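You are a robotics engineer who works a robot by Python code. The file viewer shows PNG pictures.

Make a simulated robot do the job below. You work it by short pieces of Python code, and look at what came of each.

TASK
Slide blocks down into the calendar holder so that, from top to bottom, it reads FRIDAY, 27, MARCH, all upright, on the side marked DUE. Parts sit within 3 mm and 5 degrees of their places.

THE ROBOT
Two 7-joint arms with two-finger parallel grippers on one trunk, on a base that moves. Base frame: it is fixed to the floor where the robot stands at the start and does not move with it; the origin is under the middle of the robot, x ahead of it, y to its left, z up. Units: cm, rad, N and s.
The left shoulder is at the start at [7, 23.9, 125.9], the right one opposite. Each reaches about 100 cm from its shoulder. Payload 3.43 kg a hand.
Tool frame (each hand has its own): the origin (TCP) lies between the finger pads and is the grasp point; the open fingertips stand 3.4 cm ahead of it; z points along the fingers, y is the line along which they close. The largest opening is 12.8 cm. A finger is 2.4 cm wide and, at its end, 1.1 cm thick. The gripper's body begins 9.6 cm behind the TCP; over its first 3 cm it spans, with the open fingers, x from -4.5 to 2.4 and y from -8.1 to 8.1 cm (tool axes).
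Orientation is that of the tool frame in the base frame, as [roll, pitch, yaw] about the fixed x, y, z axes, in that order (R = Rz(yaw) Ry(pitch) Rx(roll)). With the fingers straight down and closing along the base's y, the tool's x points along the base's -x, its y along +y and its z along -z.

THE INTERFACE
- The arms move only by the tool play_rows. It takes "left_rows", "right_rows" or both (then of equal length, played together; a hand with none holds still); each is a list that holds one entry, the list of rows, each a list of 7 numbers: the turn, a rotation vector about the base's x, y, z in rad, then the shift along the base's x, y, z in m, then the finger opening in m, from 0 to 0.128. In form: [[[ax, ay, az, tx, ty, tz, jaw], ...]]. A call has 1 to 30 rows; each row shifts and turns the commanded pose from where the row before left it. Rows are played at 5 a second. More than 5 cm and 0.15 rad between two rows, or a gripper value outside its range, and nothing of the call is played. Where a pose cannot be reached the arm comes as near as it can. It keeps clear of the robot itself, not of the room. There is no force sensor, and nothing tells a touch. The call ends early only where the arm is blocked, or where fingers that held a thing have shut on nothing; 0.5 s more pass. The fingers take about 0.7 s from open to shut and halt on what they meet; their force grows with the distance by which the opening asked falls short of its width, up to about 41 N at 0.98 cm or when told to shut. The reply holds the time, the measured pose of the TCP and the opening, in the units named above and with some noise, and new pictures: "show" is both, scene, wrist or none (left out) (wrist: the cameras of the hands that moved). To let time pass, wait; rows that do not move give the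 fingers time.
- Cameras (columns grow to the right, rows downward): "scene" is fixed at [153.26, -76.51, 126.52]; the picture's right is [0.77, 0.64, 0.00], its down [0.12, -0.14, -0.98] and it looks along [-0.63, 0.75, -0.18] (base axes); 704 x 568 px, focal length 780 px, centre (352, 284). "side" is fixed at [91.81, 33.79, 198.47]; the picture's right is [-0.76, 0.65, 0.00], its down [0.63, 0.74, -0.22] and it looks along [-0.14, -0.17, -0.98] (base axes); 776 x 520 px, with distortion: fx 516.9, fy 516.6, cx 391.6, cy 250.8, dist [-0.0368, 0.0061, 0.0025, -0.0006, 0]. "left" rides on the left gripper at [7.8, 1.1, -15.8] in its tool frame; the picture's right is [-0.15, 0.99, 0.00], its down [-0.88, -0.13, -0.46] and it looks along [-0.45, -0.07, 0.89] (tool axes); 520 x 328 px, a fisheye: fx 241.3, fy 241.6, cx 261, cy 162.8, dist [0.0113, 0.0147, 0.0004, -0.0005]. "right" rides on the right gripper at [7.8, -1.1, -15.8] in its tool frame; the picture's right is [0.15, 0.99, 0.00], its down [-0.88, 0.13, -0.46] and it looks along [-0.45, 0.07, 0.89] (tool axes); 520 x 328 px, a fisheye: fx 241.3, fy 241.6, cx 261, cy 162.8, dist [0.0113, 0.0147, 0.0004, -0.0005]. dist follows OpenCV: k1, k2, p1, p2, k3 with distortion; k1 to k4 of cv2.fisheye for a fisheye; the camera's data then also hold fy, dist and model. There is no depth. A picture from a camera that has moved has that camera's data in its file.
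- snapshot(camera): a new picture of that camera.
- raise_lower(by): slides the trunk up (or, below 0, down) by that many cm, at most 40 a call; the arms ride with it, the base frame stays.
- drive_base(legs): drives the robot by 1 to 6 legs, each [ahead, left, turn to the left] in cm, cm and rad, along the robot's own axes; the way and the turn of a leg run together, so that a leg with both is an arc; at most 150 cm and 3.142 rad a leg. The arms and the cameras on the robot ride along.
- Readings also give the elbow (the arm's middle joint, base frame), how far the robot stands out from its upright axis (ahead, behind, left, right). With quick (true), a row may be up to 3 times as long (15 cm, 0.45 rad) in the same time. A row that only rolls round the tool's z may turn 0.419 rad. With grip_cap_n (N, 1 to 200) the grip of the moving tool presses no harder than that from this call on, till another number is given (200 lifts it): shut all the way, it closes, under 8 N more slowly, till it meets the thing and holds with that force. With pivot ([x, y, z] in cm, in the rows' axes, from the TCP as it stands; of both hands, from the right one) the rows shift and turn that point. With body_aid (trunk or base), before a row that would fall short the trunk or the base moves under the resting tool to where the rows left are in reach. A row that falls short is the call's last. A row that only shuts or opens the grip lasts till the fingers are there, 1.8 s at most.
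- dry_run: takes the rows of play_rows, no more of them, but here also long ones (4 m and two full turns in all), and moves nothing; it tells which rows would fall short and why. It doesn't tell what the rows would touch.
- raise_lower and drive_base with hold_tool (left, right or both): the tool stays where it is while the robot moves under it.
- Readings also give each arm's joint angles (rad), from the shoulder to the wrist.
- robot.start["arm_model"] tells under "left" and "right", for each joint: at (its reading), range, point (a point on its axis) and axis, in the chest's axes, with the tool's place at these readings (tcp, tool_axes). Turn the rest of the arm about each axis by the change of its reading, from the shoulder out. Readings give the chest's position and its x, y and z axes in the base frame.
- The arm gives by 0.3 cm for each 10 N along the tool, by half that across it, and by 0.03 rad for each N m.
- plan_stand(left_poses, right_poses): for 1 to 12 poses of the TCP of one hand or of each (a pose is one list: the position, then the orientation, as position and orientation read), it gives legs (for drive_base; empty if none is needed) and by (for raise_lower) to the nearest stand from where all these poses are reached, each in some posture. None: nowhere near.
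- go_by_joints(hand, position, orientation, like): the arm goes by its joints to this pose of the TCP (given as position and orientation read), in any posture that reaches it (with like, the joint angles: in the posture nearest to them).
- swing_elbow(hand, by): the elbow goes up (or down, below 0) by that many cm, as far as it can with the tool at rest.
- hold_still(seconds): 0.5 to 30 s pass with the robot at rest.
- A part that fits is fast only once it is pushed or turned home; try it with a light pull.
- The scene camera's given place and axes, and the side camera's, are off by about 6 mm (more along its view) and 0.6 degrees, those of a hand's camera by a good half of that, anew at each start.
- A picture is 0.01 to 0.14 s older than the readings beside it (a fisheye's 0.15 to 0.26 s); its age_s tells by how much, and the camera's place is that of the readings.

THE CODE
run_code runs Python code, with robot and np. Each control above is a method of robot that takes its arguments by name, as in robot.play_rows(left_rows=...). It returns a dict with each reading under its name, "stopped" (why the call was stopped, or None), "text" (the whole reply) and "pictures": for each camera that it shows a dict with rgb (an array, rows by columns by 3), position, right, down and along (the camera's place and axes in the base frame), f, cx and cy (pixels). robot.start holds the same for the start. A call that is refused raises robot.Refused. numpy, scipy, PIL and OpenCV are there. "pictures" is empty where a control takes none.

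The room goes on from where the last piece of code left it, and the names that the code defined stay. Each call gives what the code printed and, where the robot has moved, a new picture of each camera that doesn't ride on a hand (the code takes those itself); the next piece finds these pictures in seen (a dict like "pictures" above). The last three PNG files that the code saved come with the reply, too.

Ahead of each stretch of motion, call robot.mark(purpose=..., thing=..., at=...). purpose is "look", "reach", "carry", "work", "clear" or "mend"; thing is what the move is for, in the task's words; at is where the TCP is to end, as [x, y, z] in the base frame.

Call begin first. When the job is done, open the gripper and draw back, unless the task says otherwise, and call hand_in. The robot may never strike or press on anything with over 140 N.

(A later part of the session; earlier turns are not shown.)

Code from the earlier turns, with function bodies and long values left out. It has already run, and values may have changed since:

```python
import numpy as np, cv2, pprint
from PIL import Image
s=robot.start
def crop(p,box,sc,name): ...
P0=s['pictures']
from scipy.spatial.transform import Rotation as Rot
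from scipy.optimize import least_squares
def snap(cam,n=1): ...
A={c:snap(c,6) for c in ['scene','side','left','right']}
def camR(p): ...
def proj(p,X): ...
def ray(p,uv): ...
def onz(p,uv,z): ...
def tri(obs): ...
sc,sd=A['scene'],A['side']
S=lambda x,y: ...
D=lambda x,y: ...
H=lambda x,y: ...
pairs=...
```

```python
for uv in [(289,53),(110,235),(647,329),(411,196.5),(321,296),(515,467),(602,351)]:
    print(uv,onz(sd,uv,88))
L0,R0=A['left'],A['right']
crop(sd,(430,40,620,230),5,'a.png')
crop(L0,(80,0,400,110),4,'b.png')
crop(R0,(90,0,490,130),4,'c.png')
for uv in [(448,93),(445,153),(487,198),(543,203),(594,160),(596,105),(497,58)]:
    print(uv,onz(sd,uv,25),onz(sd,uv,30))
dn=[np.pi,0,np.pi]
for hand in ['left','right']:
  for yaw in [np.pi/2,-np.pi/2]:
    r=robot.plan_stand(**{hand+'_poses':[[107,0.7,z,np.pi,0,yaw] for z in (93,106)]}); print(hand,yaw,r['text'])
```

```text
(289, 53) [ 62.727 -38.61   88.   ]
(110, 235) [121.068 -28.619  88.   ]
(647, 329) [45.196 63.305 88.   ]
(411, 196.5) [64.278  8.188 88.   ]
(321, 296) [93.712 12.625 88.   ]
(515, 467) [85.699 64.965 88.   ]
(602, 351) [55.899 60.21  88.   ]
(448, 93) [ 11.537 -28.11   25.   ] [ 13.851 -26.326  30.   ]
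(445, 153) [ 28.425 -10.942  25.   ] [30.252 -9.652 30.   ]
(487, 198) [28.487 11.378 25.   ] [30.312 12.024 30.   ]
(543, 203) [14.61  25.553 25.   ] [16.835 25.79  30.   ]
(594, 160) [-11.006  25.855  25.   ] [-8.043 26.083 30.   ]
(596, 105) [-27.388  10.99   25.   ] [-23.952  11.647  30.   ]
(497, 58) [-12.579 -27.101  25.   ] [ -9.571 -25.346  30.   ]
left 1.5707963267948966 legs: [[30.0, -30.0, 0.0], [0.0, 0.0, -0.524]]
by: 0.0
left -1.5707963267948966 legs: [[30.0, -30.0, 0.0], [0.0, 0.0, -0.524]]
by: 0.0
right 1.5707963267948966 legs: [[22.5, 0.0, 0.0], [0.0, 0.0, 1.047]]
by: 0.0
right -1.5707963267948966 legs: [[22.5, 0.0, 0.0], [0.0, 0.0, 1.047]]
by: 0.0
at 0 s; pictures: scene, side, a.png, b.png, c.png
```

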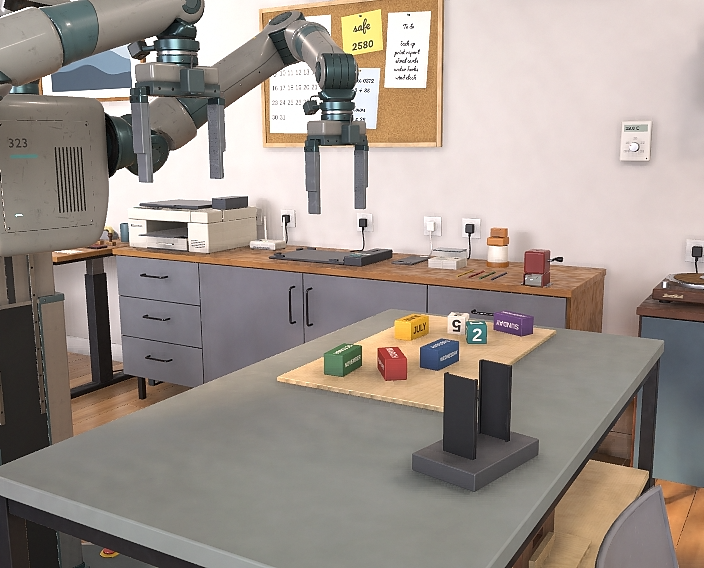

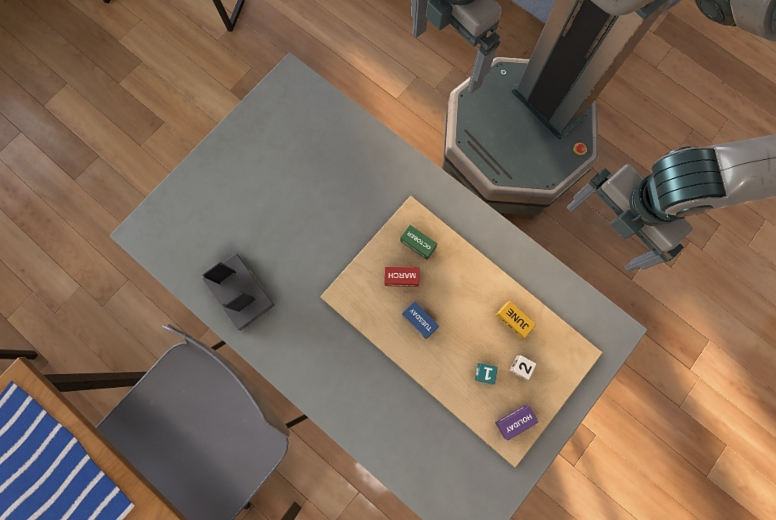

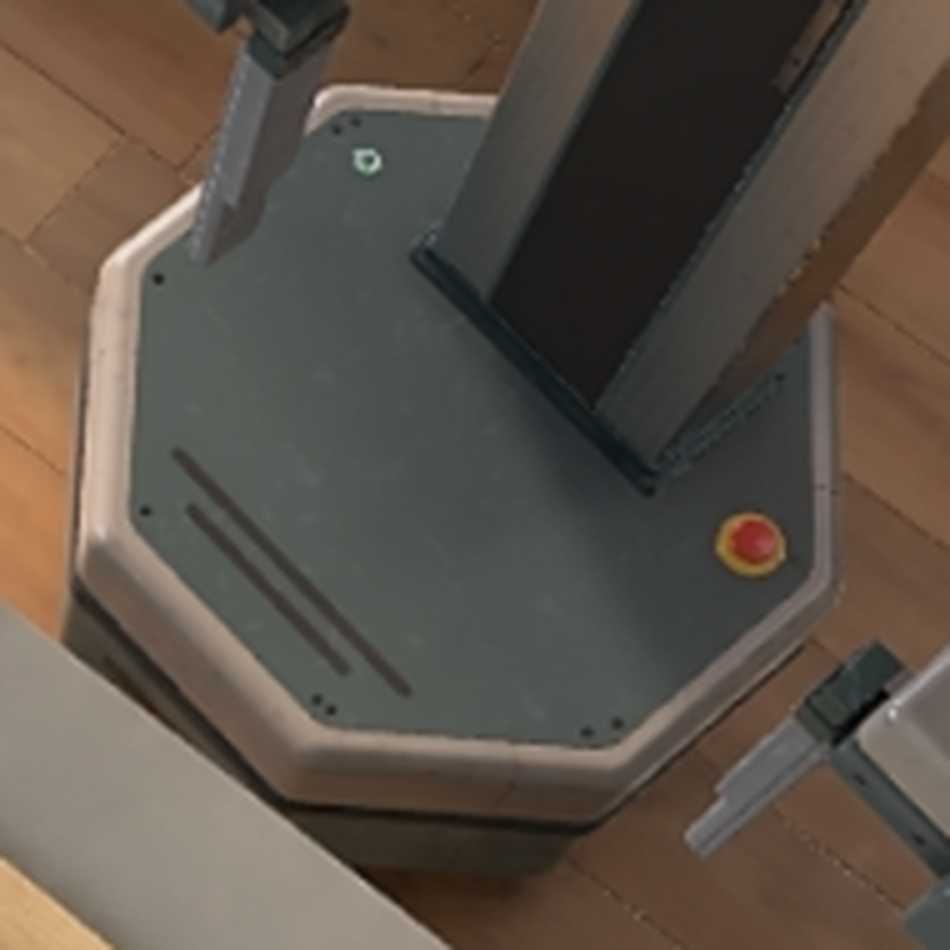

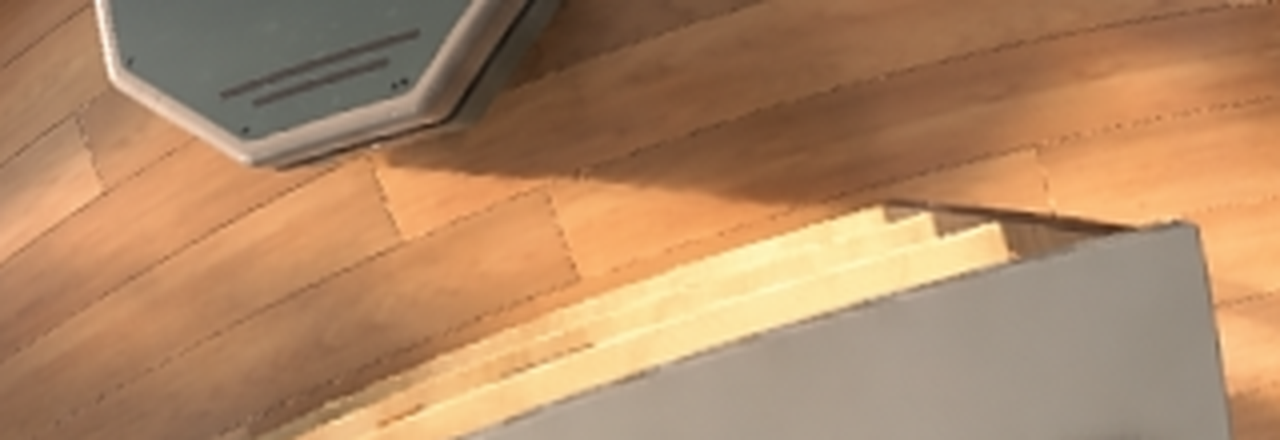

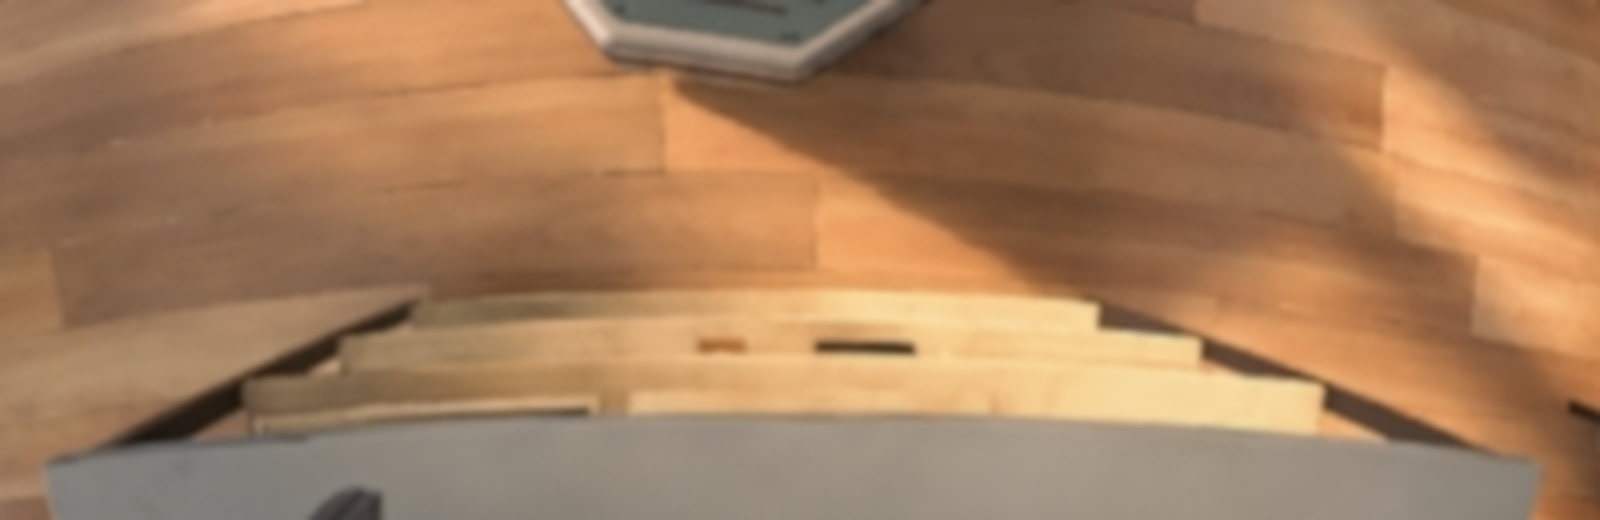

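```python
for i in range(4):
    p=robot.snapshot(camera='left')['pictures']['left']; print(p['position'],p['right'],p['along'],p['age_s'],p['rgb'].mean())
AM=s['arm_model']
def fk(q,hand='left',full=False):
    m=AM[hand]; R=np.eye(3); t=np.zeros(3); pts=[];axs=[]
    for i in range(7):
        a=np.array(m['axis'][i]); a=a/np.linalg.norm(a); p=np.array(m['point'][i])
        pts.append(R@p+t); axs.append(R@a)
        Ri=Rot.from_rotvec(a*(q[i]-m['at'][i])).as_matrix()
        t=t+R@(p-Ri@p); R=R@Ri
    T=R@np.array(m['tcp'])+t; Rt=R@np.array(m['tool_axes']).T
    return (T,Rt,np.array(pts),np.array(axs)) if full else (T,Rt)
T,Rt,pts,axs=fk(np.zeros(7),full=True); print(T,Rt,pts,axs,sep='\n')
# shelves' front edge
for a,b in [((80+882/4,205/4),(90+1097/4,300/4)),((80+930/4,212/4),(90+1199/4,339/4)),((80+998/4,222/4),(90+1325/4,385/4)),((80+1197/4,225/4),(90+1540/4,465/4))]:
    X,e=tri([(L0,np.array(a)),(R0,np.array(b))]); print(X,e,'n',X[:2]@[.986,.169]-55.3)
# base corners
for a,b,c in [((80+250/4,163/4),(90+608/4,55/4),(430+85/5,40+560/5)),((80+425/4,112/4),(90+798/4,72/4),(430+295/5,40+775/5))]:
    print(tri([(L0,np.array(a)),(R0,np.array(b)),(sd,np.array(c))]))
print(robot.dry_run(left_rows=[[[0,0,1.0,0.1,-0.1,-0.2,0.1]]])['text'])
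```

```text
[ 42.71  41.91 131.61] [ 0.145  0.99  -0.002] [ 0.45  -0.067 -0.89 ] 0.157 99.4385983427142
[ 42.71  41.91 131.61] [ 0.145  0.99  -0.002] [ 0.45  -0.067 -0.89 ] 0.157 100.13295419011882
[ 42.71  41.91 131.61] [ 0.145  0.99  -0.002] [ 0.45  -0.067 -0.89 ] 0.157 98.69117026266416
[ 42.71  41.91 131.61] [ 0.145  0.99  -0.002] [ 0.45  -0.067 -0.89 ] 0.157 112.31298076923076
[   6.91    23.898 -100.007]
[[-1.     0.     0.004]
 [ 0.     1.     0.002]
 [-0.004  0.002 -1.   ]]
[[  6.52   16.14    0.09 ]
 [  6.521  23.75    0.1  ]
 [  6.57   23.764 -12.759]
 [  9.953  23.811 -42.735]
 [  6.736  23.826 -53.515]
 [  6.82   23.855 -76.406]
 [  6.844  23.865 -81.906]]
[[ 0.    -1.    -0.001]
 [ 1.    -0.     0.004]
 [-0.004 -0.002  1.   ]
 [-0.    -1.    -0.002]
 [-0.004 -0.002  1.   ]
 [-0.    -1.    -0.002]
 [-0.004 -0.002  1.   ]]
[47.    61.794  2.51 ] [array([0.1, 0.5]), array([ 0.1, -0.4])] n 1.4852774912961095
[47.295 61.499 34.857] [array([0.2, 1.1]), array([ 0.2, -0.9])] n 1.726047345971054
[47.136 61.118 61.247] [array([0.1, 1. ]), array([ 0.2, -0.7])] n 1.5054738247944712
[46.201 64.411 86.649] [array([0.2, 1.4]), array([ 0.2, -0.9])] n 1.1397443802755234
(array([ 28.176, -10.611,  25.057]), [array([-0.5,  1.3]), array([ 0.8, -2.1]), array([-0.9,  1.2])])
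(array([27.428, 10.912, 24.254]), [array([-0.6,  0. ]), array([ 0.8, -0.7]), array([-1.1,  0.9])])
every row is in reach
at 0 s; pictures: scene, side
```

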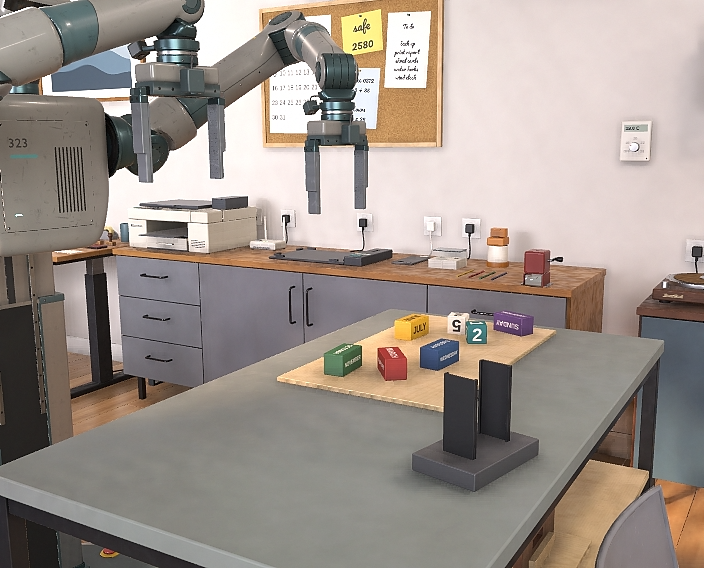

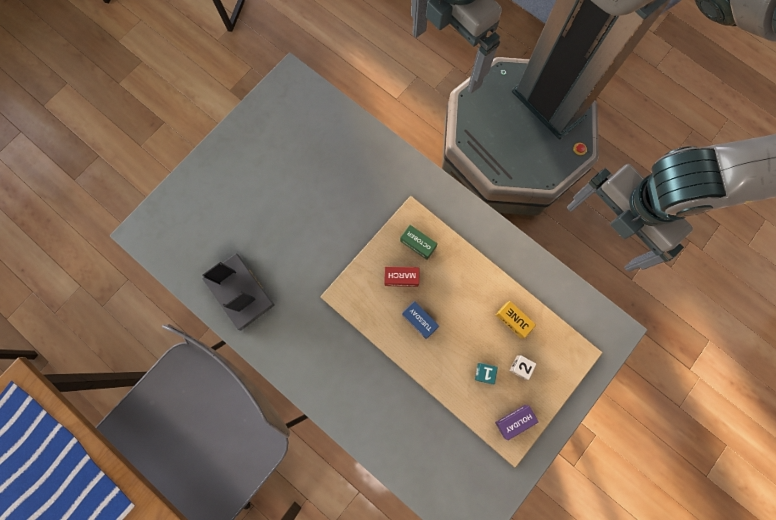

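```python
from scipy.ndimage import map_coordinates, gaussian_filter
Rz=lambda a:Rot.from_rotvec([0,0,a]).as_matrix()
RV=lambda v:Rot.from_rotvec(v).as_matrix()
# parameters
PR={'c_scene':np.zeros(6),'c_side':np.zeros(6),'c_left':np.zeros(6),'c_right':np.zeros(6),
 'zt':np.array([87.8]),'tb':np.array([0.6]),'a':np.array([3.5]),'L':np.array([7.0]),
 'table':np.array([83.1,17.3,0.17,59.2,103.4]),'board':np.array([75,36.5,0.158,30,52.8]),
 'hold':np.array([107,0.8,-0.05]),'hb':np.array([8.8,13.7,2.0]),'hu':np.array([4.25,7.8,9.8,0.25,0.55])}
def c2(a,b,z=92):
    pa,pb=onz(sd,a,z),onz(sd,b,z); d=pb-pa; return np.r_[(pa+pb)[:2]/2+[.5,.5],np.arctan2(d[1],d[0])]
E=lambda x,y:(465+x/11,345+y/11); F=lambda x,y:(375+x/9,215+y/9)
PR['red']=c2(F(402,548),F(88,542)); PR['green']=c2(F(518,322),F(272,152)); PR['blue']=c2(F(518,1057),F(302,835))
PR['yellow']=c2(D(803,605),D(672,487)); PR['purple']=c2(E(758,760),E(420,965))
PR['white']=c2(E(700,160),E(622,335)); PR['teal']=c2(E(343,335),E(160,300))
BARS=['red','green','blue','yellow','purple']; CUBES=['white','teal']
def boxes(P,names):
    B={}; zt=P['zt'][0]; zb=zt+P['tb'][0]; a=P['a'][0]; L=P['L'][0]
    for n in names:
        base=n.split('_')[0]
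        if n=='table': v=P[n]; B[n]=(np.array([v[0],v[1],zt-1.5]),Rz(v[2]),np.array([v[3],v[4],3.])/2)
        elif n=='board': v=P[n]; B[n]=(np.array([v[0],v[1],(zt+zb)/2]),Rz(v[2]),np.array([v[3],v[4],zb-zt])/2)
        elif base=='hold':
            v=P[n]; R=Rz(v[2]); hb=P['hb']; w,l,h,t,lip=P['hu']; o=np.array([v[0],v[1],zt+hb[2]])
            B['hbase']=(o-[0,0,hb[2]/2],R,hb/2)
            for sy in (-1,1):
                B['wall%d'%sy]=(o+R@[0,sy*(l-t)/2,h/2],R,np.array([w,t,h])/2)
                for sx in (-1,1): B['lip%d%d'%(sy,sx)]=(o+R@[sx*(w-t)/2,sy*(l-lip)/2,h/2],R,np.array([t,lip,h])/2)
        else:
            v=P[n]; hs=np.array([L if base in BARS else a,a,a])/2
            if n.endswith('_up'): hs=hs[::-1]
            if len(v)==3: B[n]=(np.array([v[0],v[1],(zt if '_T' in n else zb)+hs[2]]),Rz(v[2]),hs)
            else: B[n]=(v[:3],RV(v[3:]),hs)
    return B
def cam(P,v):
    p=v['p']; c=P['c_'+v['cam']]; M=camR(p); q={k:p[k] for k in p if k not in('rgb','r')}
    pos=p['position']+c[:3]@M; M=RV(c[3:]).T@M
    k='v_'+v['id']
    if k in P: pos=pos+P[k][:3]; M=M@RV(P[k][3:]).T
    q['position']=pos; q['right'],q['down'],q['along']=M; return q
ALL=['table','board','hold']+BARS+CUBES
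VIEWS={}
def addview(id,camn,p,names,mask=None):
    VIEWS[id]=dict(id=id,cam=camn,p=p,names=list(names),mask=mask)
    if camn in('left','right'): PR['v_'+id]=np.zeros(6)
def polymask(polys,shape,sc=1):
    m=np.zeros(shape[:2],np.uint8)
    for pl in polys: cv2.fillPoly(m,[np.round(np.array(pl)/sc).astype(np.int32)],1)
    return cv2.dilate(m,np.ones((5,5),np.uint8))>0
LBODY=[(270,780),(315,685),(1120,600),(1300,562),(1370,660),(1460,870),(1400,984),(190,984)]
mL=polymask([LBODY,[(325,690),(470,490),(555,415),(575,418),(592,485),(500,685)],[(1005,350),(1035,348),(1120,402),(1290,570),(1120,605),(1005,430)]],(328,520),3)
RBODY=[(185,690),(255,590),(430,632),(830,690),(1255,708),(1300,830),(1360,984),(100,984),(100,880)]
mR=polymask([RBODY,[(270,595),(440,422),(535,365),(558,370),(558,440),(430,640)],[(997,430),(1025,435),(1100,510),(1235,710),(1070,712),(977,500)]],(328,520),3)
addview('sc0','scene',sc,ALL); addview('sd0','side',sd,ALL); addview('L0','left',L0,ALL,mL); addview('R0','right',R0,ALL,mR)
# coarse point init
pts=[('sc0','hbase',(-1,-1,1),S(560,822)),('sc0','hbase',(1,-1,1),S(873,922)),('sc0','hbase',(1,1,1),S(1194,748)),('sc0','hbase',(1,-1,-1),S(873,1006)),
('sd0','hbase',(-1,-1,1),H(372,108)),('sd0','hbase',(1,-1,1),H(100,305)),('sd0','hbase',(1,1,1),H(388,714)),
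('sc0','wall-1',(-1,-1,1),S(722,415)),('sc0','wall-1',(1,-1,1),S(876,452)),('sc0','wall1',(1,1,1),S(1060,376)),('sc0','wall-1',(-1,-1,-1),S(716,803)),
('sd0','wall-1',(-1,-1,1),H(243,175)),('sd0','wall-1',(1,-1,1),H(102,280)),('sd0','wall1',(1,1,-1),H(392,574)),('sd0','wall1',(-1,1,-1),H(526,474)),
('sc0','board',(-1,-1,1),(277,377)),('sc0','board',(1,1,1),S(1280,203)),('sd0','board',(-1,-1,1),(411,196.5)),('sd0','board',(1,1,1),(515,467)),('sd0','board',(1,-1,1),(321,296)),('sd0','board',(-1,1,1),(602,351)),
('L0','board',(-1,1,1),(1103/3,340/3)),('L0','board',(-1,-1,1),(404/3,545/3)),('R0','board',(-1,-1,1),(843/3,440/3)),('R0','board',(-1,1,1),(1374/3,450/3)),
('sd0','table',(-1,-1,1),(289,53)),('sd0','table',(1,-1,1),(110,235)),('sd0','table',(-1,1,1),(647,329)),('sc0','table',(-1,1,1),(392,309)),('sc0','table',(1,1,1),(664,340)),
('L0','table',(-1,1,1),(1138/3,170/3)),('L0','table',(-1,-1,1),(84/3,567/3)),('R0','table',(-1,-1,1),(305/3,349/3)),('R0','table',(-1,1,1),(1425/3,349/3)),
('sc0','red',(1,-1,1),S(425,345)),('sc0','red',(1,1,1),S(535,343)),('sc0','red',(-1,-1,1),S(388,290)),('sc0','red',(1,1,-1),S(535,446)),
('sd0','red',(1,-1,1),F(90,467)),('sd0','red',(-1,-1,1),F(403,472)),('sd0','red',(1,1,1),F(85,620)),
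('sc0','purple',(1,-1,1),S(1108,141)),('sc0','purple',(1,1,1),S(1169,131)),('sd0','purple',(1,1,1),E(472,1052)),('sd0','purple',(-1,1,1),E(808,850)),
('L0','white',(1,1,1),(260+657/10,150+545/10)),('L0','white',(-1,1,1),(260+592/10,150+425/10)),('L0','white',(-1,-1,1),(260+738/10,150+348/10)),('L0','white',(1,-1,1),(260+807/10,150+468/10)),
('sd0','white',(-1,-1,1),E(785,207)),('sd0','white',(1,-1,1),E(703,384)),('sd0','white',(-1,1,1),E(617,112))]
def prior(k,v):
    if k in('c_scene','c_side'): return v/np.r_[.45,.45,.7,[.007]*3]
    if k in('c_left','c_right'): return v/np.r_[.25,.25,.35,[.004]*3]
    if k.startswith('v_'): return v/np.r_[[.06]*3,[.0015]*3]
    return None
def solve(keys,resf,P=None,soft=1.0,fs=1.0):
    P=PR if P is None else P
    x0=np.concatenate([P[k] for k in keys]); idx=np.cumsum([0]+[len(P[k]) for k in keys])
    def un(x):
        Q=dict(P)
        for i,k in enumerate(keys): Q[k]=x[idx[i]:idx[i+1]]
        return Q
    def f(x):
        Q=un(x); r=resf(Q); r=np.sign(r)*fs*np.sqrt(np.log1p((r/fs)**2)); out=[r]
        for k in keys:
            pr=prior(k,Q[k]); out.append(pr if pr is not None else (Q[k]-P[k])/soft)
        return np.concatenate(out)
    o=least_squares(f,x0,x_scale='jac',max_nfev=30); Q=un(o.x)
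    sg=np.sqrt(np.diag(np.linalg.pinv(o.jac.T@o.jac)))
    for k in keys: P[k]=Q[k].copy()
    return {k:sg[idx[i]:idx[i+1]] for i,k in enumerate(keys)}
def rp(Q):
    B=boxes(Q,ALL); C={k:cam(Q,v) for k,v in VIEWS.items()}
    return np.concatenate([proj(C[v],B[b][0]+B[b][1]@(B[b][2]*sg))[0]-uv for v,b,sg,uv in pts])/.6
keys=['c_scene','c_side','c_left','c_right','zt','a','L','table','board','hold','hb','hu','red','purple','white']
sg=solve(keys,rp,fs=5,soft=3)
for k in keys: print(k,PR[k],sg[k])
print(np.round(rp(PR)*.6,1))
```

```text
c_scene [ 0.071  0.395 -0.063  0.002 -0.007  0.007] [0.318 0.305 0.558 0.002 0.002 0.002]
c_side [-0.053  0.148  0.137 -0.003 -0.004  0.001] [0.337 0.333 0.355 0.003 0.003 0.002]
c_left [-0.201  0.057 -0.085 -0.002 -0.008  0.002] [0.211 0.208 0.241 0.004 0.003 0.002]
c_right [ 0.194 -0.014 -0.191  0.001 -0.001 -0.004] [0.209 0.204 0.245 0.003 0.003 0.002]
zt [87.848] [0.291]
a [3.546] [0.051]
L [7.095] [0.109]
table [ 83.967  17.305   0.167  59.321 103.244] [0.238 0.247 0.002 0.257 0.435]
board [75.726 36.456  0.155 29.707 52.653] [0.227 0.229 0.003 0.152 0.234]
hold [107.228   0.56   -0.046] [0.276 0.234 0.005]
hb [ 8.775 13.806  1.923] [0.085 0.117 0.069]
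hu [4.273 7.755 9.642 0.25  0.55 ] [0.073 0.1   0.072 3.    3.   ]
red [78.721 21.033 -0.731] [0.227 0.216 0.013]
purple [80.415 58.265 -0.217] [0.253 0.284 0.019]
white [70.882 54.427  0.41 ] [0.25  0.265 0.034]
[  0.3  -0.7   0.2   0.3  -0.1  -0.2  -0.2  -0.1  -0.3  -0.   -0.1   0.   -0.1   0.4  -0.1  -0.2  -0.1  -0.2  -0.1   0.3  -0.    0.6   0.3   0.
  -0.2   0.1   0.1  -0.2   0.1  -0.1  -0.   -0.3   0.   -0.1  -0.5  -0.7   0.4  -0.3  -0.3   0.4   0.1   1.   -0.5   0.3  -0.2  -0.3   0.8  -0.
  -0.6  -0.7   0.4  -0.2   0.1   0.4  -0.3   0.6  -0.8  -0.8  -0.1  -0.5  -0.1   0.4  -0.5   0.   -0.5   0.2   0.3   0.4   0.2   0.4   0.2  -0.2
   0.   -0.2   0.1   0.7   0.4  -0.2  -0.5   0.1   0.5  -0.4   0.3   0.9   0.2   0.3   0.1  -0.5   0.4  -0.   29.7 -15.1  30.4 -15.5   0.3   0.5
  -0.3   0.5  -0.8  -0.5  -0.1  -0.3  30.7  16. ]
at 0 s; pictures: none, as the robot has not moved
```

```python
import itertools
EDG=[(ax,s1,s2) for ax in range(3) for s1 in(-1,1) for s2 in(-1,1)]
def occl(B,o,X,eps=0.03):
    d=X-o; oc=np.zeros(len(X),bool); Ln=np.linalg.norm(d,axis=1)
    for c,R,h in B.values():
        ol=(o-c)@R; dl=d@R; dl=np.where(abs(dl)<1e-9,1e-9,dl); hh=h-eps*0.3
        t1=(-hh-ol)/dl; t2=(hh-ol)/dl; tn=np.minimum(t1,t2).max(1); tf=np.maximum(t1,t2).min(1)
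        oc|=(tn<tf)&(tn>0)&(tn<1-eps/Ln)
    return oc
def samples(P,v,B=None,step=1.5,only=None):
    B=boxes(P,v['names']) if B is None else B; C=cam(P,v); out=[]; Hh,W=v['p']['rgb'].shape[:2]
    for n,(c,R,h) in B.items():
        for ei,(ax,s1,s2) in enumerate(EDG):
            o=[i for i in range(3) if i!=ax]; e=np.zeros((2,3)); e[:,o[0]]=s1; e[:,o[1]]=s2; e[:,ax]=[-1,1]
            if n=='table' and (ax==2 or s2<0): continue
            if n.startswith('wall') and ax==2 and s2!=int(n[4:]): continue
            if n.startswith('lip'):
                sy=-1 if n[3]=='-' else 1
                if ax!=2 or s2==sy: continue
            uv=proj(C,c+(e*h)@R.T); ln=np.linalg.norm(uv[1]-uv[0]); m=int(min(ln/step,40))
            if m<3: continue
            mg=min(0.4,2*2.0/ln); U=np.repeat(e[:1],m,0); U[:,ax]=np.linspace(-1+mg,1-mg,m)
            X=c+(U*h)@R.T; uv=proj(C,X); t=proj(C,X+R[:,ax]*.02)-uv; t/=np.linalg.norm(t,axis=1)[:,None]
            ok=~occl(B,C['position'],X)&(uv[:,0]>5)&(uv[:,0]<W-5)&(uv[:,1]>5)&(uv[:,1]<Hh-5)&((X-C['position'])@C['along']>1)
            if v['mask'] is not None: ok&=~v['mask'][np.clip(uv[:,1].astype(int),0,Hh-1),np.clip(uv[:,0].astype(int),0,W-1)]
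            for i in np.where(ok)[0]: out.append((n,ei,U[i],uv[i],np.array([-t[i,1],t[i,0]])))
    return out
def measure(P,v,rng=2.0,B=None,sep=2.5,thr=5,only=None):
    sm=samples(P,v,B)
    if not sm: return None
    if 'g' not in v: v['g']=[gaussian_filter(v['p']['rgb'][:,:,k].astype(float),0.6) for k in range(3)]
    uv=np.array([x[3] for x in sm]); nn=np.array([x[4] for x in sm]); eid=np.array([hash((x[0],x[1])) for x in sm])
    dd=np.linalg.norm(uv[:,None]-uv[None],axis=2); dn_=abs(((uv[None]-uv[:,None])*nn[:,None]).sum(2))
    sp=sep*(1.6 if v['cam']=='right' else 1)
    close=((dd<sp+4)&(dn_<sp)&(eid[:,None]!=eid[None])&(abs(nn@nn.T)>.9)).any(1)
    ts=np.arange(-rng-.5,rng+.51,.125); Q=uv[:,None]+ts[None,:,None]*nn[:,None]
    I=np.stack([map_coordinates(g,[Q[...,1]-.5,Q[...,0]-.5],order=3,mode='nearest') for g in v['g']],-1)
    G=np.linalg.norm(I[:,8:]-I[:,:-8],axis=2); tt=ts[4:-4]; j=G.argmax(1); g=G.max(1)
    ok=~close&(j>0)&(j<len(tt)-1)&(g>thr)
    if only is not None: ok&=np.array([any(x[0].startswith(o) for o in only) for x in sm])
    ii=np.where(ok)[0]
    return dict(n=np.array([sm[i][0] for i in ii]),e=np.array([sm[i][1] for i in ii]),U=np.array([sm[i][2] for i in ii]).reshape(-1,3),uv=uv[ii]+tt[j[ii]][:,None]*nn[ii],nn=nn[ii])
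def eres(Q,v,m,B=None):
    B=boxes(Q,v['names']) if B is None else B; X=np.zeros((len(m['n']),3))
    for n in set(m['n']):
        k=m['n']==n; c,R,h=B[n]; X[k]=c+(m['U'][k]*h)@R.T
    return ((proj(cam(Q,v),X)-m['uv'])*m['nn']).sum(1)
SIG={'scene':.8,'side':.8,'left':.8,'right':1.6}
def fit(keys,vids,rngs=(2.5,1.5,1.2),only=None,pr=True,soft=1.0):
    for rng in rngs:
        M={i:measure(PR,VIEWS[i],rng,only=only) for i in vids}; M={i:m for i,m in M.items() if m is not None and len(m['n'])}
        sg=solve(keys,lambda Q:np.concatenate([eres(Q,VIEWS[i],m)/SIG[VIEWS[i]['cam']] for i,m in M.items()]),fs=.7 if rng<2 else 2,soft=soft)
    if pr:
        for k in keys:
            if not k.startswith('v_') or pr==2: print(k,PR[k],'+-',sg[k])
        print({i:(len(m['n']),round(float(np.median(abs(eres(PR,VIEWS[i],m)))),2)) for i,m in M.items()})
    return M
def overlay(vid,box,scl,name,B=None,gain=1.0,extra=None):
    v=VIEWS[vid]; im=np.array(Image.fromarray(v['p']['rgb']).crop(box).resize((int((box[2]-box[0])*scl),int((box[3]-box[1])*scl)),Image.BICUBIC))
    if gain!=1: im=(255*(im/255.)**(1/gain)).astype(np.uint8)
    for x in samples(PR,v,B):
        q=(x[3]-box[:2])*scl; cv2.circle(im,(int(q[0]),int(q[1])),1,(0,255,0),-1)
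    if extra is not None:
        for q in (proj(cam(PR,v),extra)-box[:2])*scl: cv2.circle(im,(int(q[0]),int(q[1])),2,(255,0,255),-1)
    Image.fromarray(im).save(name)
PR['white']=np.array([70.9,54.4,0.41])
Cs=cam(PR,VIEWS['sd0'])
def c2(a,b,z=92,C=None):
    C=cam(PR,VIEWS['sd0']) if C is None else C
    pa,pb=onz(C,a,z),onz(C,b,z); d=pb-pa; return np.r_[(pa+pb)[:2]/2,np.arctan2(d[1],d[0])]
PR['green']=c2(F(518,322),F(272,152)); PR['blue']=c2(F(518,1057),F(302,835))
PR['yellow']=c2(D(803,605),D(672,487)); PR['teal']=c2(E(343,335),E(160,300)); PR['white']=c2(E(700,160),E(622,335))
fit(BARS+CUBES,list(VIEWS),(2.5,2),pr=False)
keys=['c_scene','c_side','c_left','c_right','v_L0','v_R0','zt','tb','a','L','hb','hu']+ALL
M=fit(keys,list(VIEWS),(1.5,1.2))
overlay('sc0',(300,290,560,500),5,'a.png'); overlay('sd0',(190,190,610,470),3.5,'b.png')
def rectify(vid,c,u,w,su,sw,px=40):
    v=VIEWS[vid]; gx,gy=np.meshgrid(np.linspace(-su/2,su/2,int(su*px)),np.linspace(sw/2,-sw/2,int(sw*px)))
    X=c+gx[...,None]*u+gy[...,None]*w; q=proj(cam(PR,v),X.reshape(-1,3)).reshape(gx.shape+(2,))-.5
    return cv2.remap(v['p']['rgb'],q[...,0].astype(np.float32),q[...,1].astype(np.float32),cv2.INTER_CUBIC)
def sideface(vid,n,ax,sgn,px=60):
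    c,R,h=boxes(PR,[n])[n]; nrm=R[:,ax]*sgn; u=np.cross([0,0,1.],nrm)
    return rectify(vid,c+nrm*h[ax],u,np.array([0,0,1.]),2*h[1-ax]+1,2*h[2]+1,px)
Image.fromarray(np.hstack([sideface('R0','teal',1,-1),sideface('sc0','teal',1,-1),sideface('sc0','teal',0,1),sideface('L0','white',0,-1),sideface('R0','white',0,-1),sideface('sc0','red',1,-1)])).save('c.png')
```

```text
c_scene [ 0.141 -0.101 -0.66  -0.001 -0.006  0.008] +- [0.301 0.24  0.453 0.001 0.002 0.001]
c_side [-0.117 -0.053  0.202 -0.006 -0.003  0.002] +- [0.242 0.233 0.307 0.002 0.002 0.002]
c_left [-0.256  0.08  -0.184 -0.001 -0.004  0.003] +- [0.181 0.191 0.216 0.003 0.002 0.002]
c_right [ 0.302 -0.111  0.199  0.003  0.001 -0.003] +- [0.188 0.194 0.225 0.003 0.002 0.002]
zt [87.728] +- [0.251]
tb [0.766] +- [0.022]
a [3.551] +- [0.015]
L [7.09] +- [0.039]
hb [ 8.974 14.084  2.01 ] +- [0.049 0.07  0.02 ]
hu [4.461 7.873 9.63  0.193 0.771] +- [0.096 0.102 1.    0.076 0.132]
table [ 83.968  17.466   0.166  59.717 103.462] +- [0.18  0.168 0.002 0.195 0.335]
board [75.785 36.653  0.153 29.862 52.788] +- [0.178 0.169 0.002 0.112 0.175]
hold [107.211   0.896  -0.043] +- [0.218 0.191 0.003]
red [78.735 21.193 -0.731] +- [0.174 0.159 0.007]
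green [71.133 17.809 -1.333] +- [0.168 0.16  0.007]
blue [81.759 30.64  -1.504] +- [0.178 0.163 0.008]
yellow [66.658 43.427 -1.466] +- [0.176 0.176 0.007]
purple [80.436 58.504 -0.219] +- [0.197 0.203 0.011]
white [72.182 51.389  0.371] +- [0.186 0.189 0.02 ]
teal [78.734 47.463 -0.92 ] +- [0.187 0.183 0.025]
{'sc0': (1080, 0.19), 'sd0': (759, 0.14), 'L0': (232, 0.18), 'R0': (359, 0.2)}
at 0 s; pictures: a.png, b.png, c.png
```

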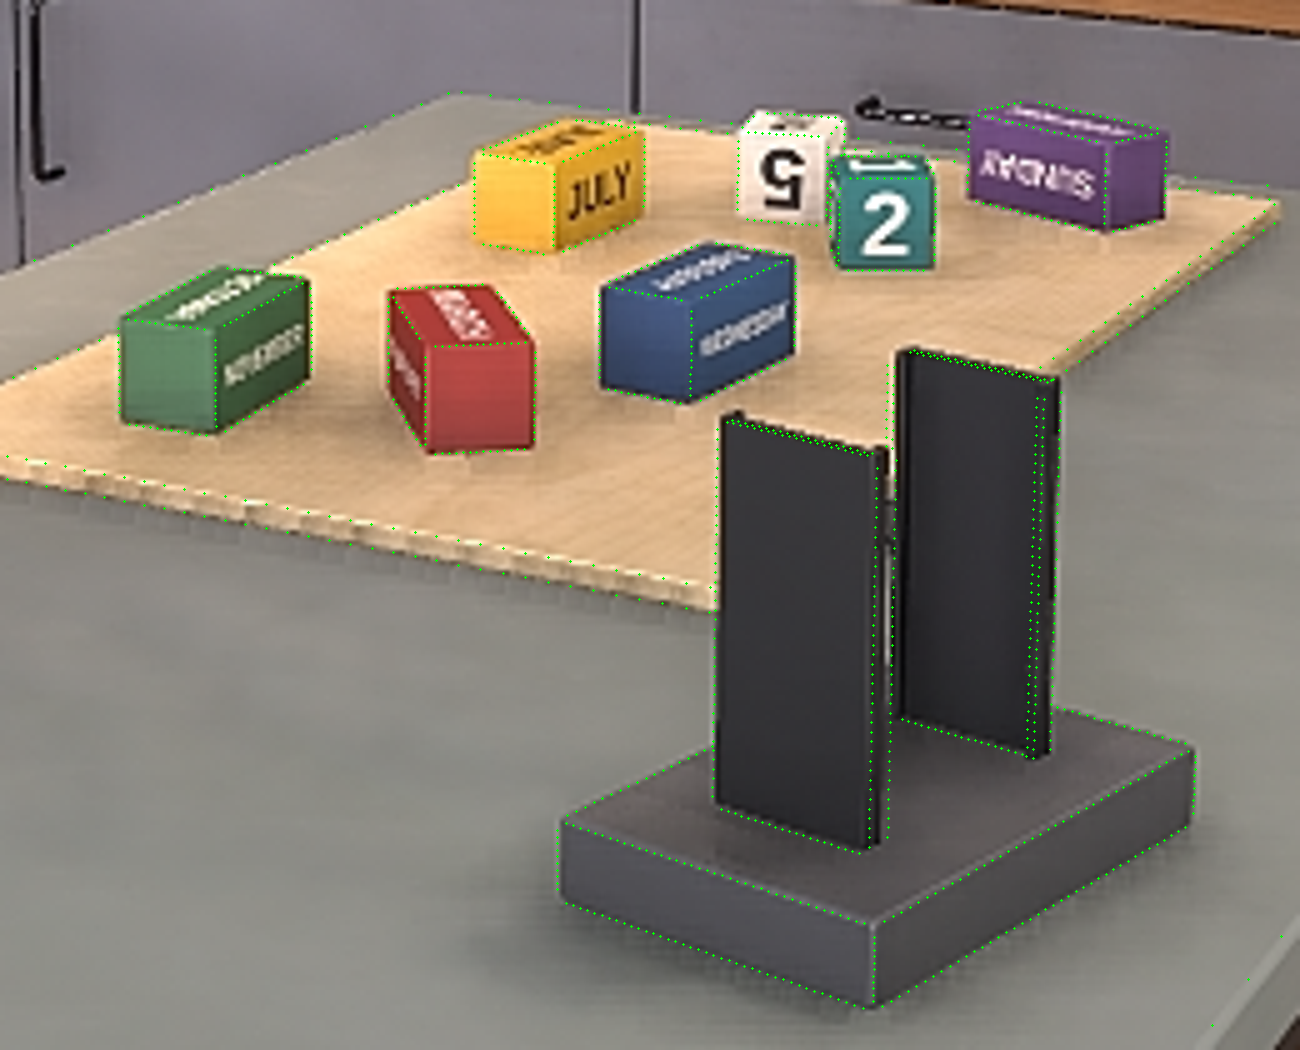

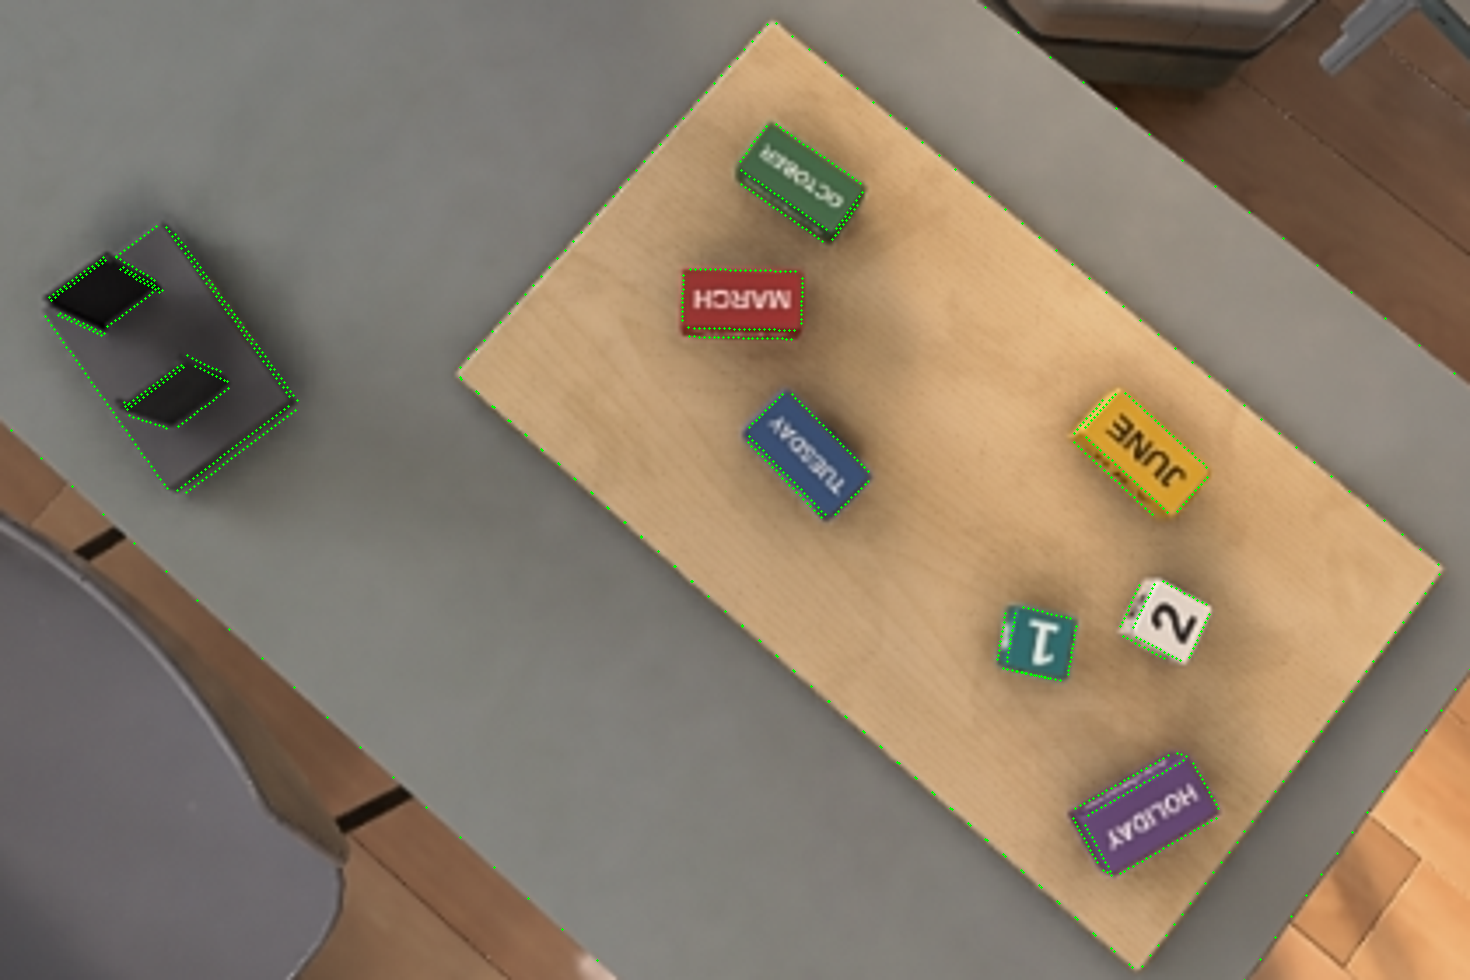

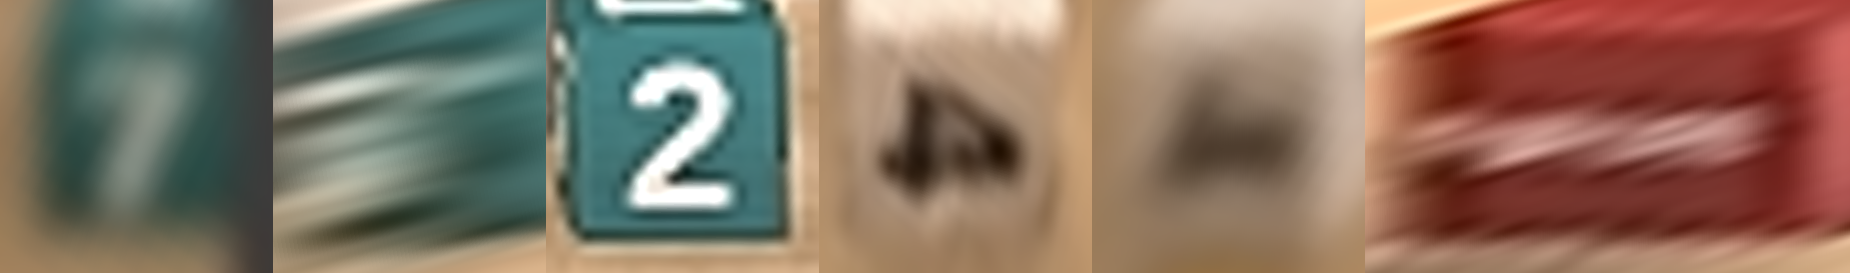

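```python
dg=np.pi/180
def Rtool(phi,tilt=0):
    # phi: azimuth of the camera side; tilt>0: the wrist leans to the camera side
    e=np.array([np.cos(phi),np.sin(phi),0]); up=np.array([0,0,1.])
    z=-(np.cos(tilt)*up+np.sin(tilt)*e); x=np.cos(tilt)*e-np.sin(tilt)*up
    return np.c_[x,np.cross(z,x),z]
def gp(c,phi,tilt,back):
    R=Rtool(phi,tilt); return (np.array(c,float)-R[:,2]*back,R)
zt=87.73; zb=88.5; hy=-0.043
def seq(variant):
    red=[78.7,21.2,zb+1.78]; sp=[92,3,zt+1.78]; Hh=[107.2,.9,0]
    q=[('redpre',gp(red,228*dg,-45*dg,12)),('red',gp(red,228*dg,-45*dg,2.65)),('mid',gp([86,12,99],200*dg,0,2.65)),('set',gp(sp,177.5*dg,45*dg,2.65)),('re',gp(sp,87.5*dg,0,2.4)),
    ('above',gp([107.2,.9,103],87.5*dg,0,2.4)),('in',gp([107.2,.9,91.5],87.5*dg,0,2.4)),('out',gp([107.2,.9,104],87.5*dg,0,2.4)),
    ('teal',gp([78.7,47.5,90.3],127.3*dg,0,2.4))]
    if variant==0:
        q+=[('white',gp([72.2,51.4,90.3],111.3*dg,-45*dg,2.65)),('mid',gp([86,35,100],150*dg,0,2.65)),('set',gp([100,18,89.5],177.5*dg,45*dg,2.65)),('re',gp([100,18,89.5],87.5*dg,0,2.4))]
    else:
        sg=1 if variant==1 else -1; pu=[80.4,58.5,90.3]
        q=[q[7],('pur',gp(pu,167.5*dg,45*dg*sg,2.65)),('mid',gp([82,52,98],190*dg,0,2.65)),('stand',gp([82,47,92],215*dg,-45*dg*sg,2.65)),('re',gp([82,47,92],215*dg,55*dg*sg,2.65)),
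           ('above',gp([107.2,.9,103],267.5*dg,-35*dg*sg,2.65)),('in',gp([107.2,.9,98.6],267.5*dg,-35*dg*sg,2.65))]
    return q
def toRobot(st,p,R): 
    Q=Rz(st[2]).T; return Q@(p-[st[0],st[1],0]),Q@R
lo,hi=np.array(AM['left']['range']).T
def ik(p,R,q0,dz=0):
    p=p-[0.48,.18,125.8+dz]
    def f(q):
        T,Rt=fk(q); return np.r_[T-p,30*Rot.from_matrix(Rt@R.T).as_rotvec(),0.05*(q-q0),0.15*((q-(lo+hi)/2)/((hi-lo)/2))**5]
    o=least_squares(f,np.clip(q0,lo+1e-3,hi-1e-3),bounds=(lo,hi)); return o.x,np.linalg.norm(o.fun[:6])
tn=np.array([np.cos(.166),np.sin(.166)]); tt_=np.array([-tn[1],tn[0]]); edge=PR['table'][:2]@tn-PR['table'][3]/2
print('edge',edge)
for tb in (-8,):
    st=np.r_[tn*(edge-33.5)+tt_*tb,0.166-np.pi/4]; print('stand',st,'shoulder',st[:2]+(Rz(st[2])@[7,23.9,0])[:2])
    for var in (0,1,2):
        q=np.array(s['left_joint angles']); p0=np.array(s['left_position']); R0_=Rot.from_euler('xyz',s['left_orientation']).as_matrix(); rows=[]
        for n,(p,R) in seq(var):
            p,R=toRobot(st,p,R); rv=Rot.from_matrix(R@R0_.T).as_rotvec()
            for f_ in (.25,.5,.75,1): q,e=ik(p0+(p-p0)*f_,RV(rv*f_)@R0_,q)
            print('  ',n,np.round(q,2),round(e,2),np.round(fk(q,full=True)[2][3]+[0,0,125.8]))
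            rows.append([*rv,*((p-p0)/100),.1]); p0,R0_=p,R
        print(var,robot.dry_run(left_rows=[np.array(rows).tolist()])['text'])
```

```text
edge 55.841552690675506
stand [23.356 -4.198 -0.619] shoulder [42.931 11.198]
   redpre [ 0.63  1.76 -1.15  1.5   2.5  -1.47  0.96] 0.0 [  5.  66. 131.]
   red [ 1.17  1.72 -1.73  1.68  2.39 -1.29  1.06] 0.0 [  4.  67. 127.]
   mid [ 1.3   1.52 -1.31  2.15  1.56 -1.57  1.59] 0.0 [ 12.  66. 125.]
   set [ 1.01  1.27 -1.56  2.36  0.3  -1.51  1.85] 0.0 [ 20.  64. 118.]
   re [ 1.29  1.24 -1.51  1.88  1.42 -1.41 -0.34] 0.0 [ 23.  63. 121.]
   above [ 1.74  1.02 -1.77  1.3   1.67 -1.54 -0.73] 0.0 [ 32.  59. 130.]
   in [ 1.48  1.01 -1.67  1.27  1.58 -1.39 -0.73] 0.0 [ 32.  58. 123.]
   out [ 1.77  1.01 -1.79  1.3   1.69 -1.55 -0.73] 0.0 [ 32.  58. 130.]
   teal [ 1.17  2.13 -1.73  1.85  1.65 -1.04 -0.62] 0.0 [-12.  62. 133.]
   white [ 0.34  1.91 -1.3   2.05  1.22 -1.37 -0.18] 0.0 [  4.  65. 137.]
   mid [ 0.71  2.03 -1.1   1.94  1.8  -1.15  0.05] 0.0 [ -3.  63. 139.]
   set [ 0.79  1.61 -1.38  2.14  0.32 -0.97  1.71] 0.0 [  8.  67. 125.]
   re [ 1.03  1.4  -1.21  1.6   1.48 -1.4  -0.8 ] 0.0 [ 16.  65. 122.]
0 every row is in reach
   out [-0.97  2.31  0.53  1.29  2.15 -1.19 -0.86] 0.0 [ 33.  54. 141.]
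   pur [-0.64  0.47  1.6   1.64  1.27 -1.46 -0.75] 0.0 [-15.  46.  96.]
   mid [-0.99  0.96  1.41  1.67  1.27 -1.92  0.26] 0.0 [-11.  61. 113.]
   stand [-0.84  1.45  0.43  0.81  2.08 -1.96  0.36] 0.0 [  6.  66. 121.]
   re [-0.53  0.25  1.13  2.34  0.2  -1.35  0.53] 0.0 [-13.  37.  90.]
   above [-0.99  2.01  0.59  1.3   2.57 -0.97  1.84] 0.0 [ 25.  62. 135.]
   in [-1.07  2.03  0.56  1.29  2.65 -0.9   1.75] 0.0 [ 26.  61. 133.]
1 every row is in reach
   out [-0.97  2.31  0.53  1.29  2.15 -1.19 -0.86] 0.0 [ 33.  54. 141.]
   pur [-0.34  1.57 -0.38  0.85  1.77 -1.78 -0.4 ] 0.0 [  9.  67. 124.]
   mid [ 0.89  2.15 -1.47  1.67  1.92 -1.07  0.25] 0.0 [ -9.  61. 139.]
   stand [ 1.08  2.14 -1.95  2.31  0.21 -1.02  2.12] 0.0 [-12.  61. 135.]
   re [ 1.33  1.39 -2.57  0.5   2.76 -2.01  0.01] 0.79 [ 15.  66. 121.]
   above [ 1.81  0.67 -2.14  1.12  1.57 -1.78  2.5 ] 0.0 [ 41.  48. 133.]
   in [ 1.73  0.67 -2.11  1.11  1.54 -1.74  2.52] 0.0 [ 42.  48. 130.]
2 left hand would fall short: row 5 (row 5: joint 6 at its end (1 is at the shoulder); short by 0.2 cm and 0.07 rad; another posture of the arm reaches the last pose; with body_aid the robot looks for a place from which the rows are in reach)
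at 0 s; pictures: scene, side
```

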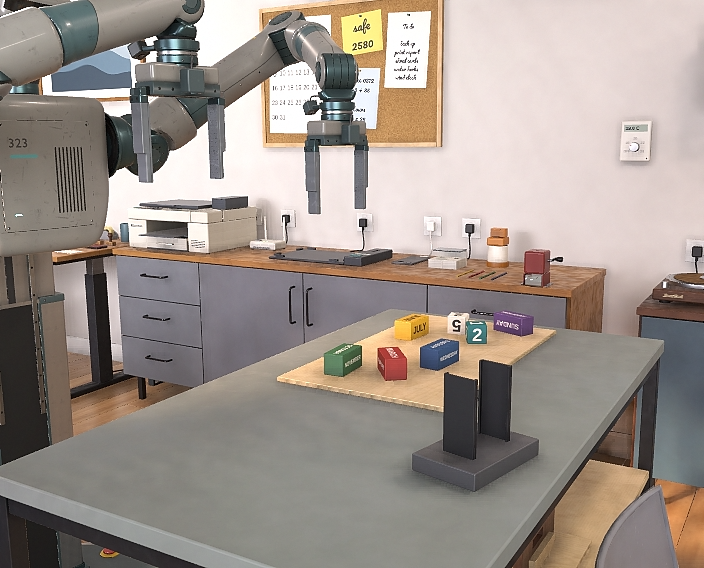

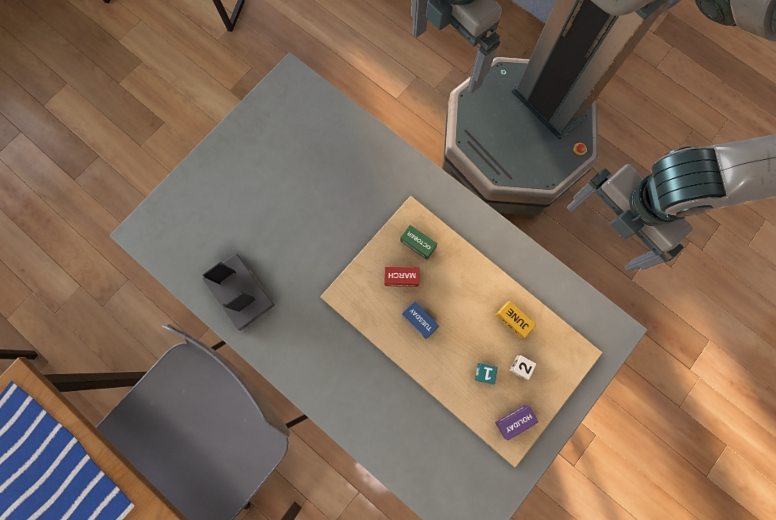

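```python
st=np.r_[tn*(edge-33.5)+tt_*-4,0.166-np.pi/4]; th=st[2]
al=(Rz(-th/2)@[st[0],st[1],0])[:2]/(np.sin(th/2)/(th/2)); print(st,al)
tgt=np.r_[st[:2],0]+Rz(th)@np.array(s['left_position'])
robot.mark(purpose='reach',thing='MARCH block',at=[round(float(x),1) for x in tgt])
r=robot.drive_base(legs=[[float(al[0]),float(al[1]),float(th)]]); print(r['text']); last=r
L1=snap('left',4); R1=snap('right',4)
crop(L1,(0,0,520,328),3,'a.png'); crop(R1,(0,0,520,328),2,'b.png')
```

```text
[22.695 -0.253 -0.619] [22.044  6.784]
time: 2.5
left_position: [86.97, 4.62, 115.83]
left_orientation: [-3.141, -0.005, 2.535]
left_width: 12.82
left_joint angles: [-0.449, 2.251, 0.394, 1.979, 2.094, -1.216, 0.6]
left_elbow: [72.39, 33.75, 149.83]
right_position: [65.87, -28.92, 123.78]
right_orientation: [-3.14, -0.004, 2.534]
right_width: 12.78
right_joint angles: [1.789, 0.223, -1.253, 1.705, -1.299, 1.895, -1.581]
right_elbow: [44.52, -52.64, 136.32]
trunk travel left (down, up): [-74.0, 20.0]
robot x, y, heading: [21.82, -0.04, -0.609]
stands out: [58.6, 29.9, 65.5, 37.2]
chest position: [22.86, -0.12, 125.83]
chest axes: [[0.8212, -0.5707, -0.0047], [0.5707, 0.8212, -0.0013], [0.0046, -0.0016, 1.0]]
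at 3 s; pictures: scene, side, a.png, b.png
```

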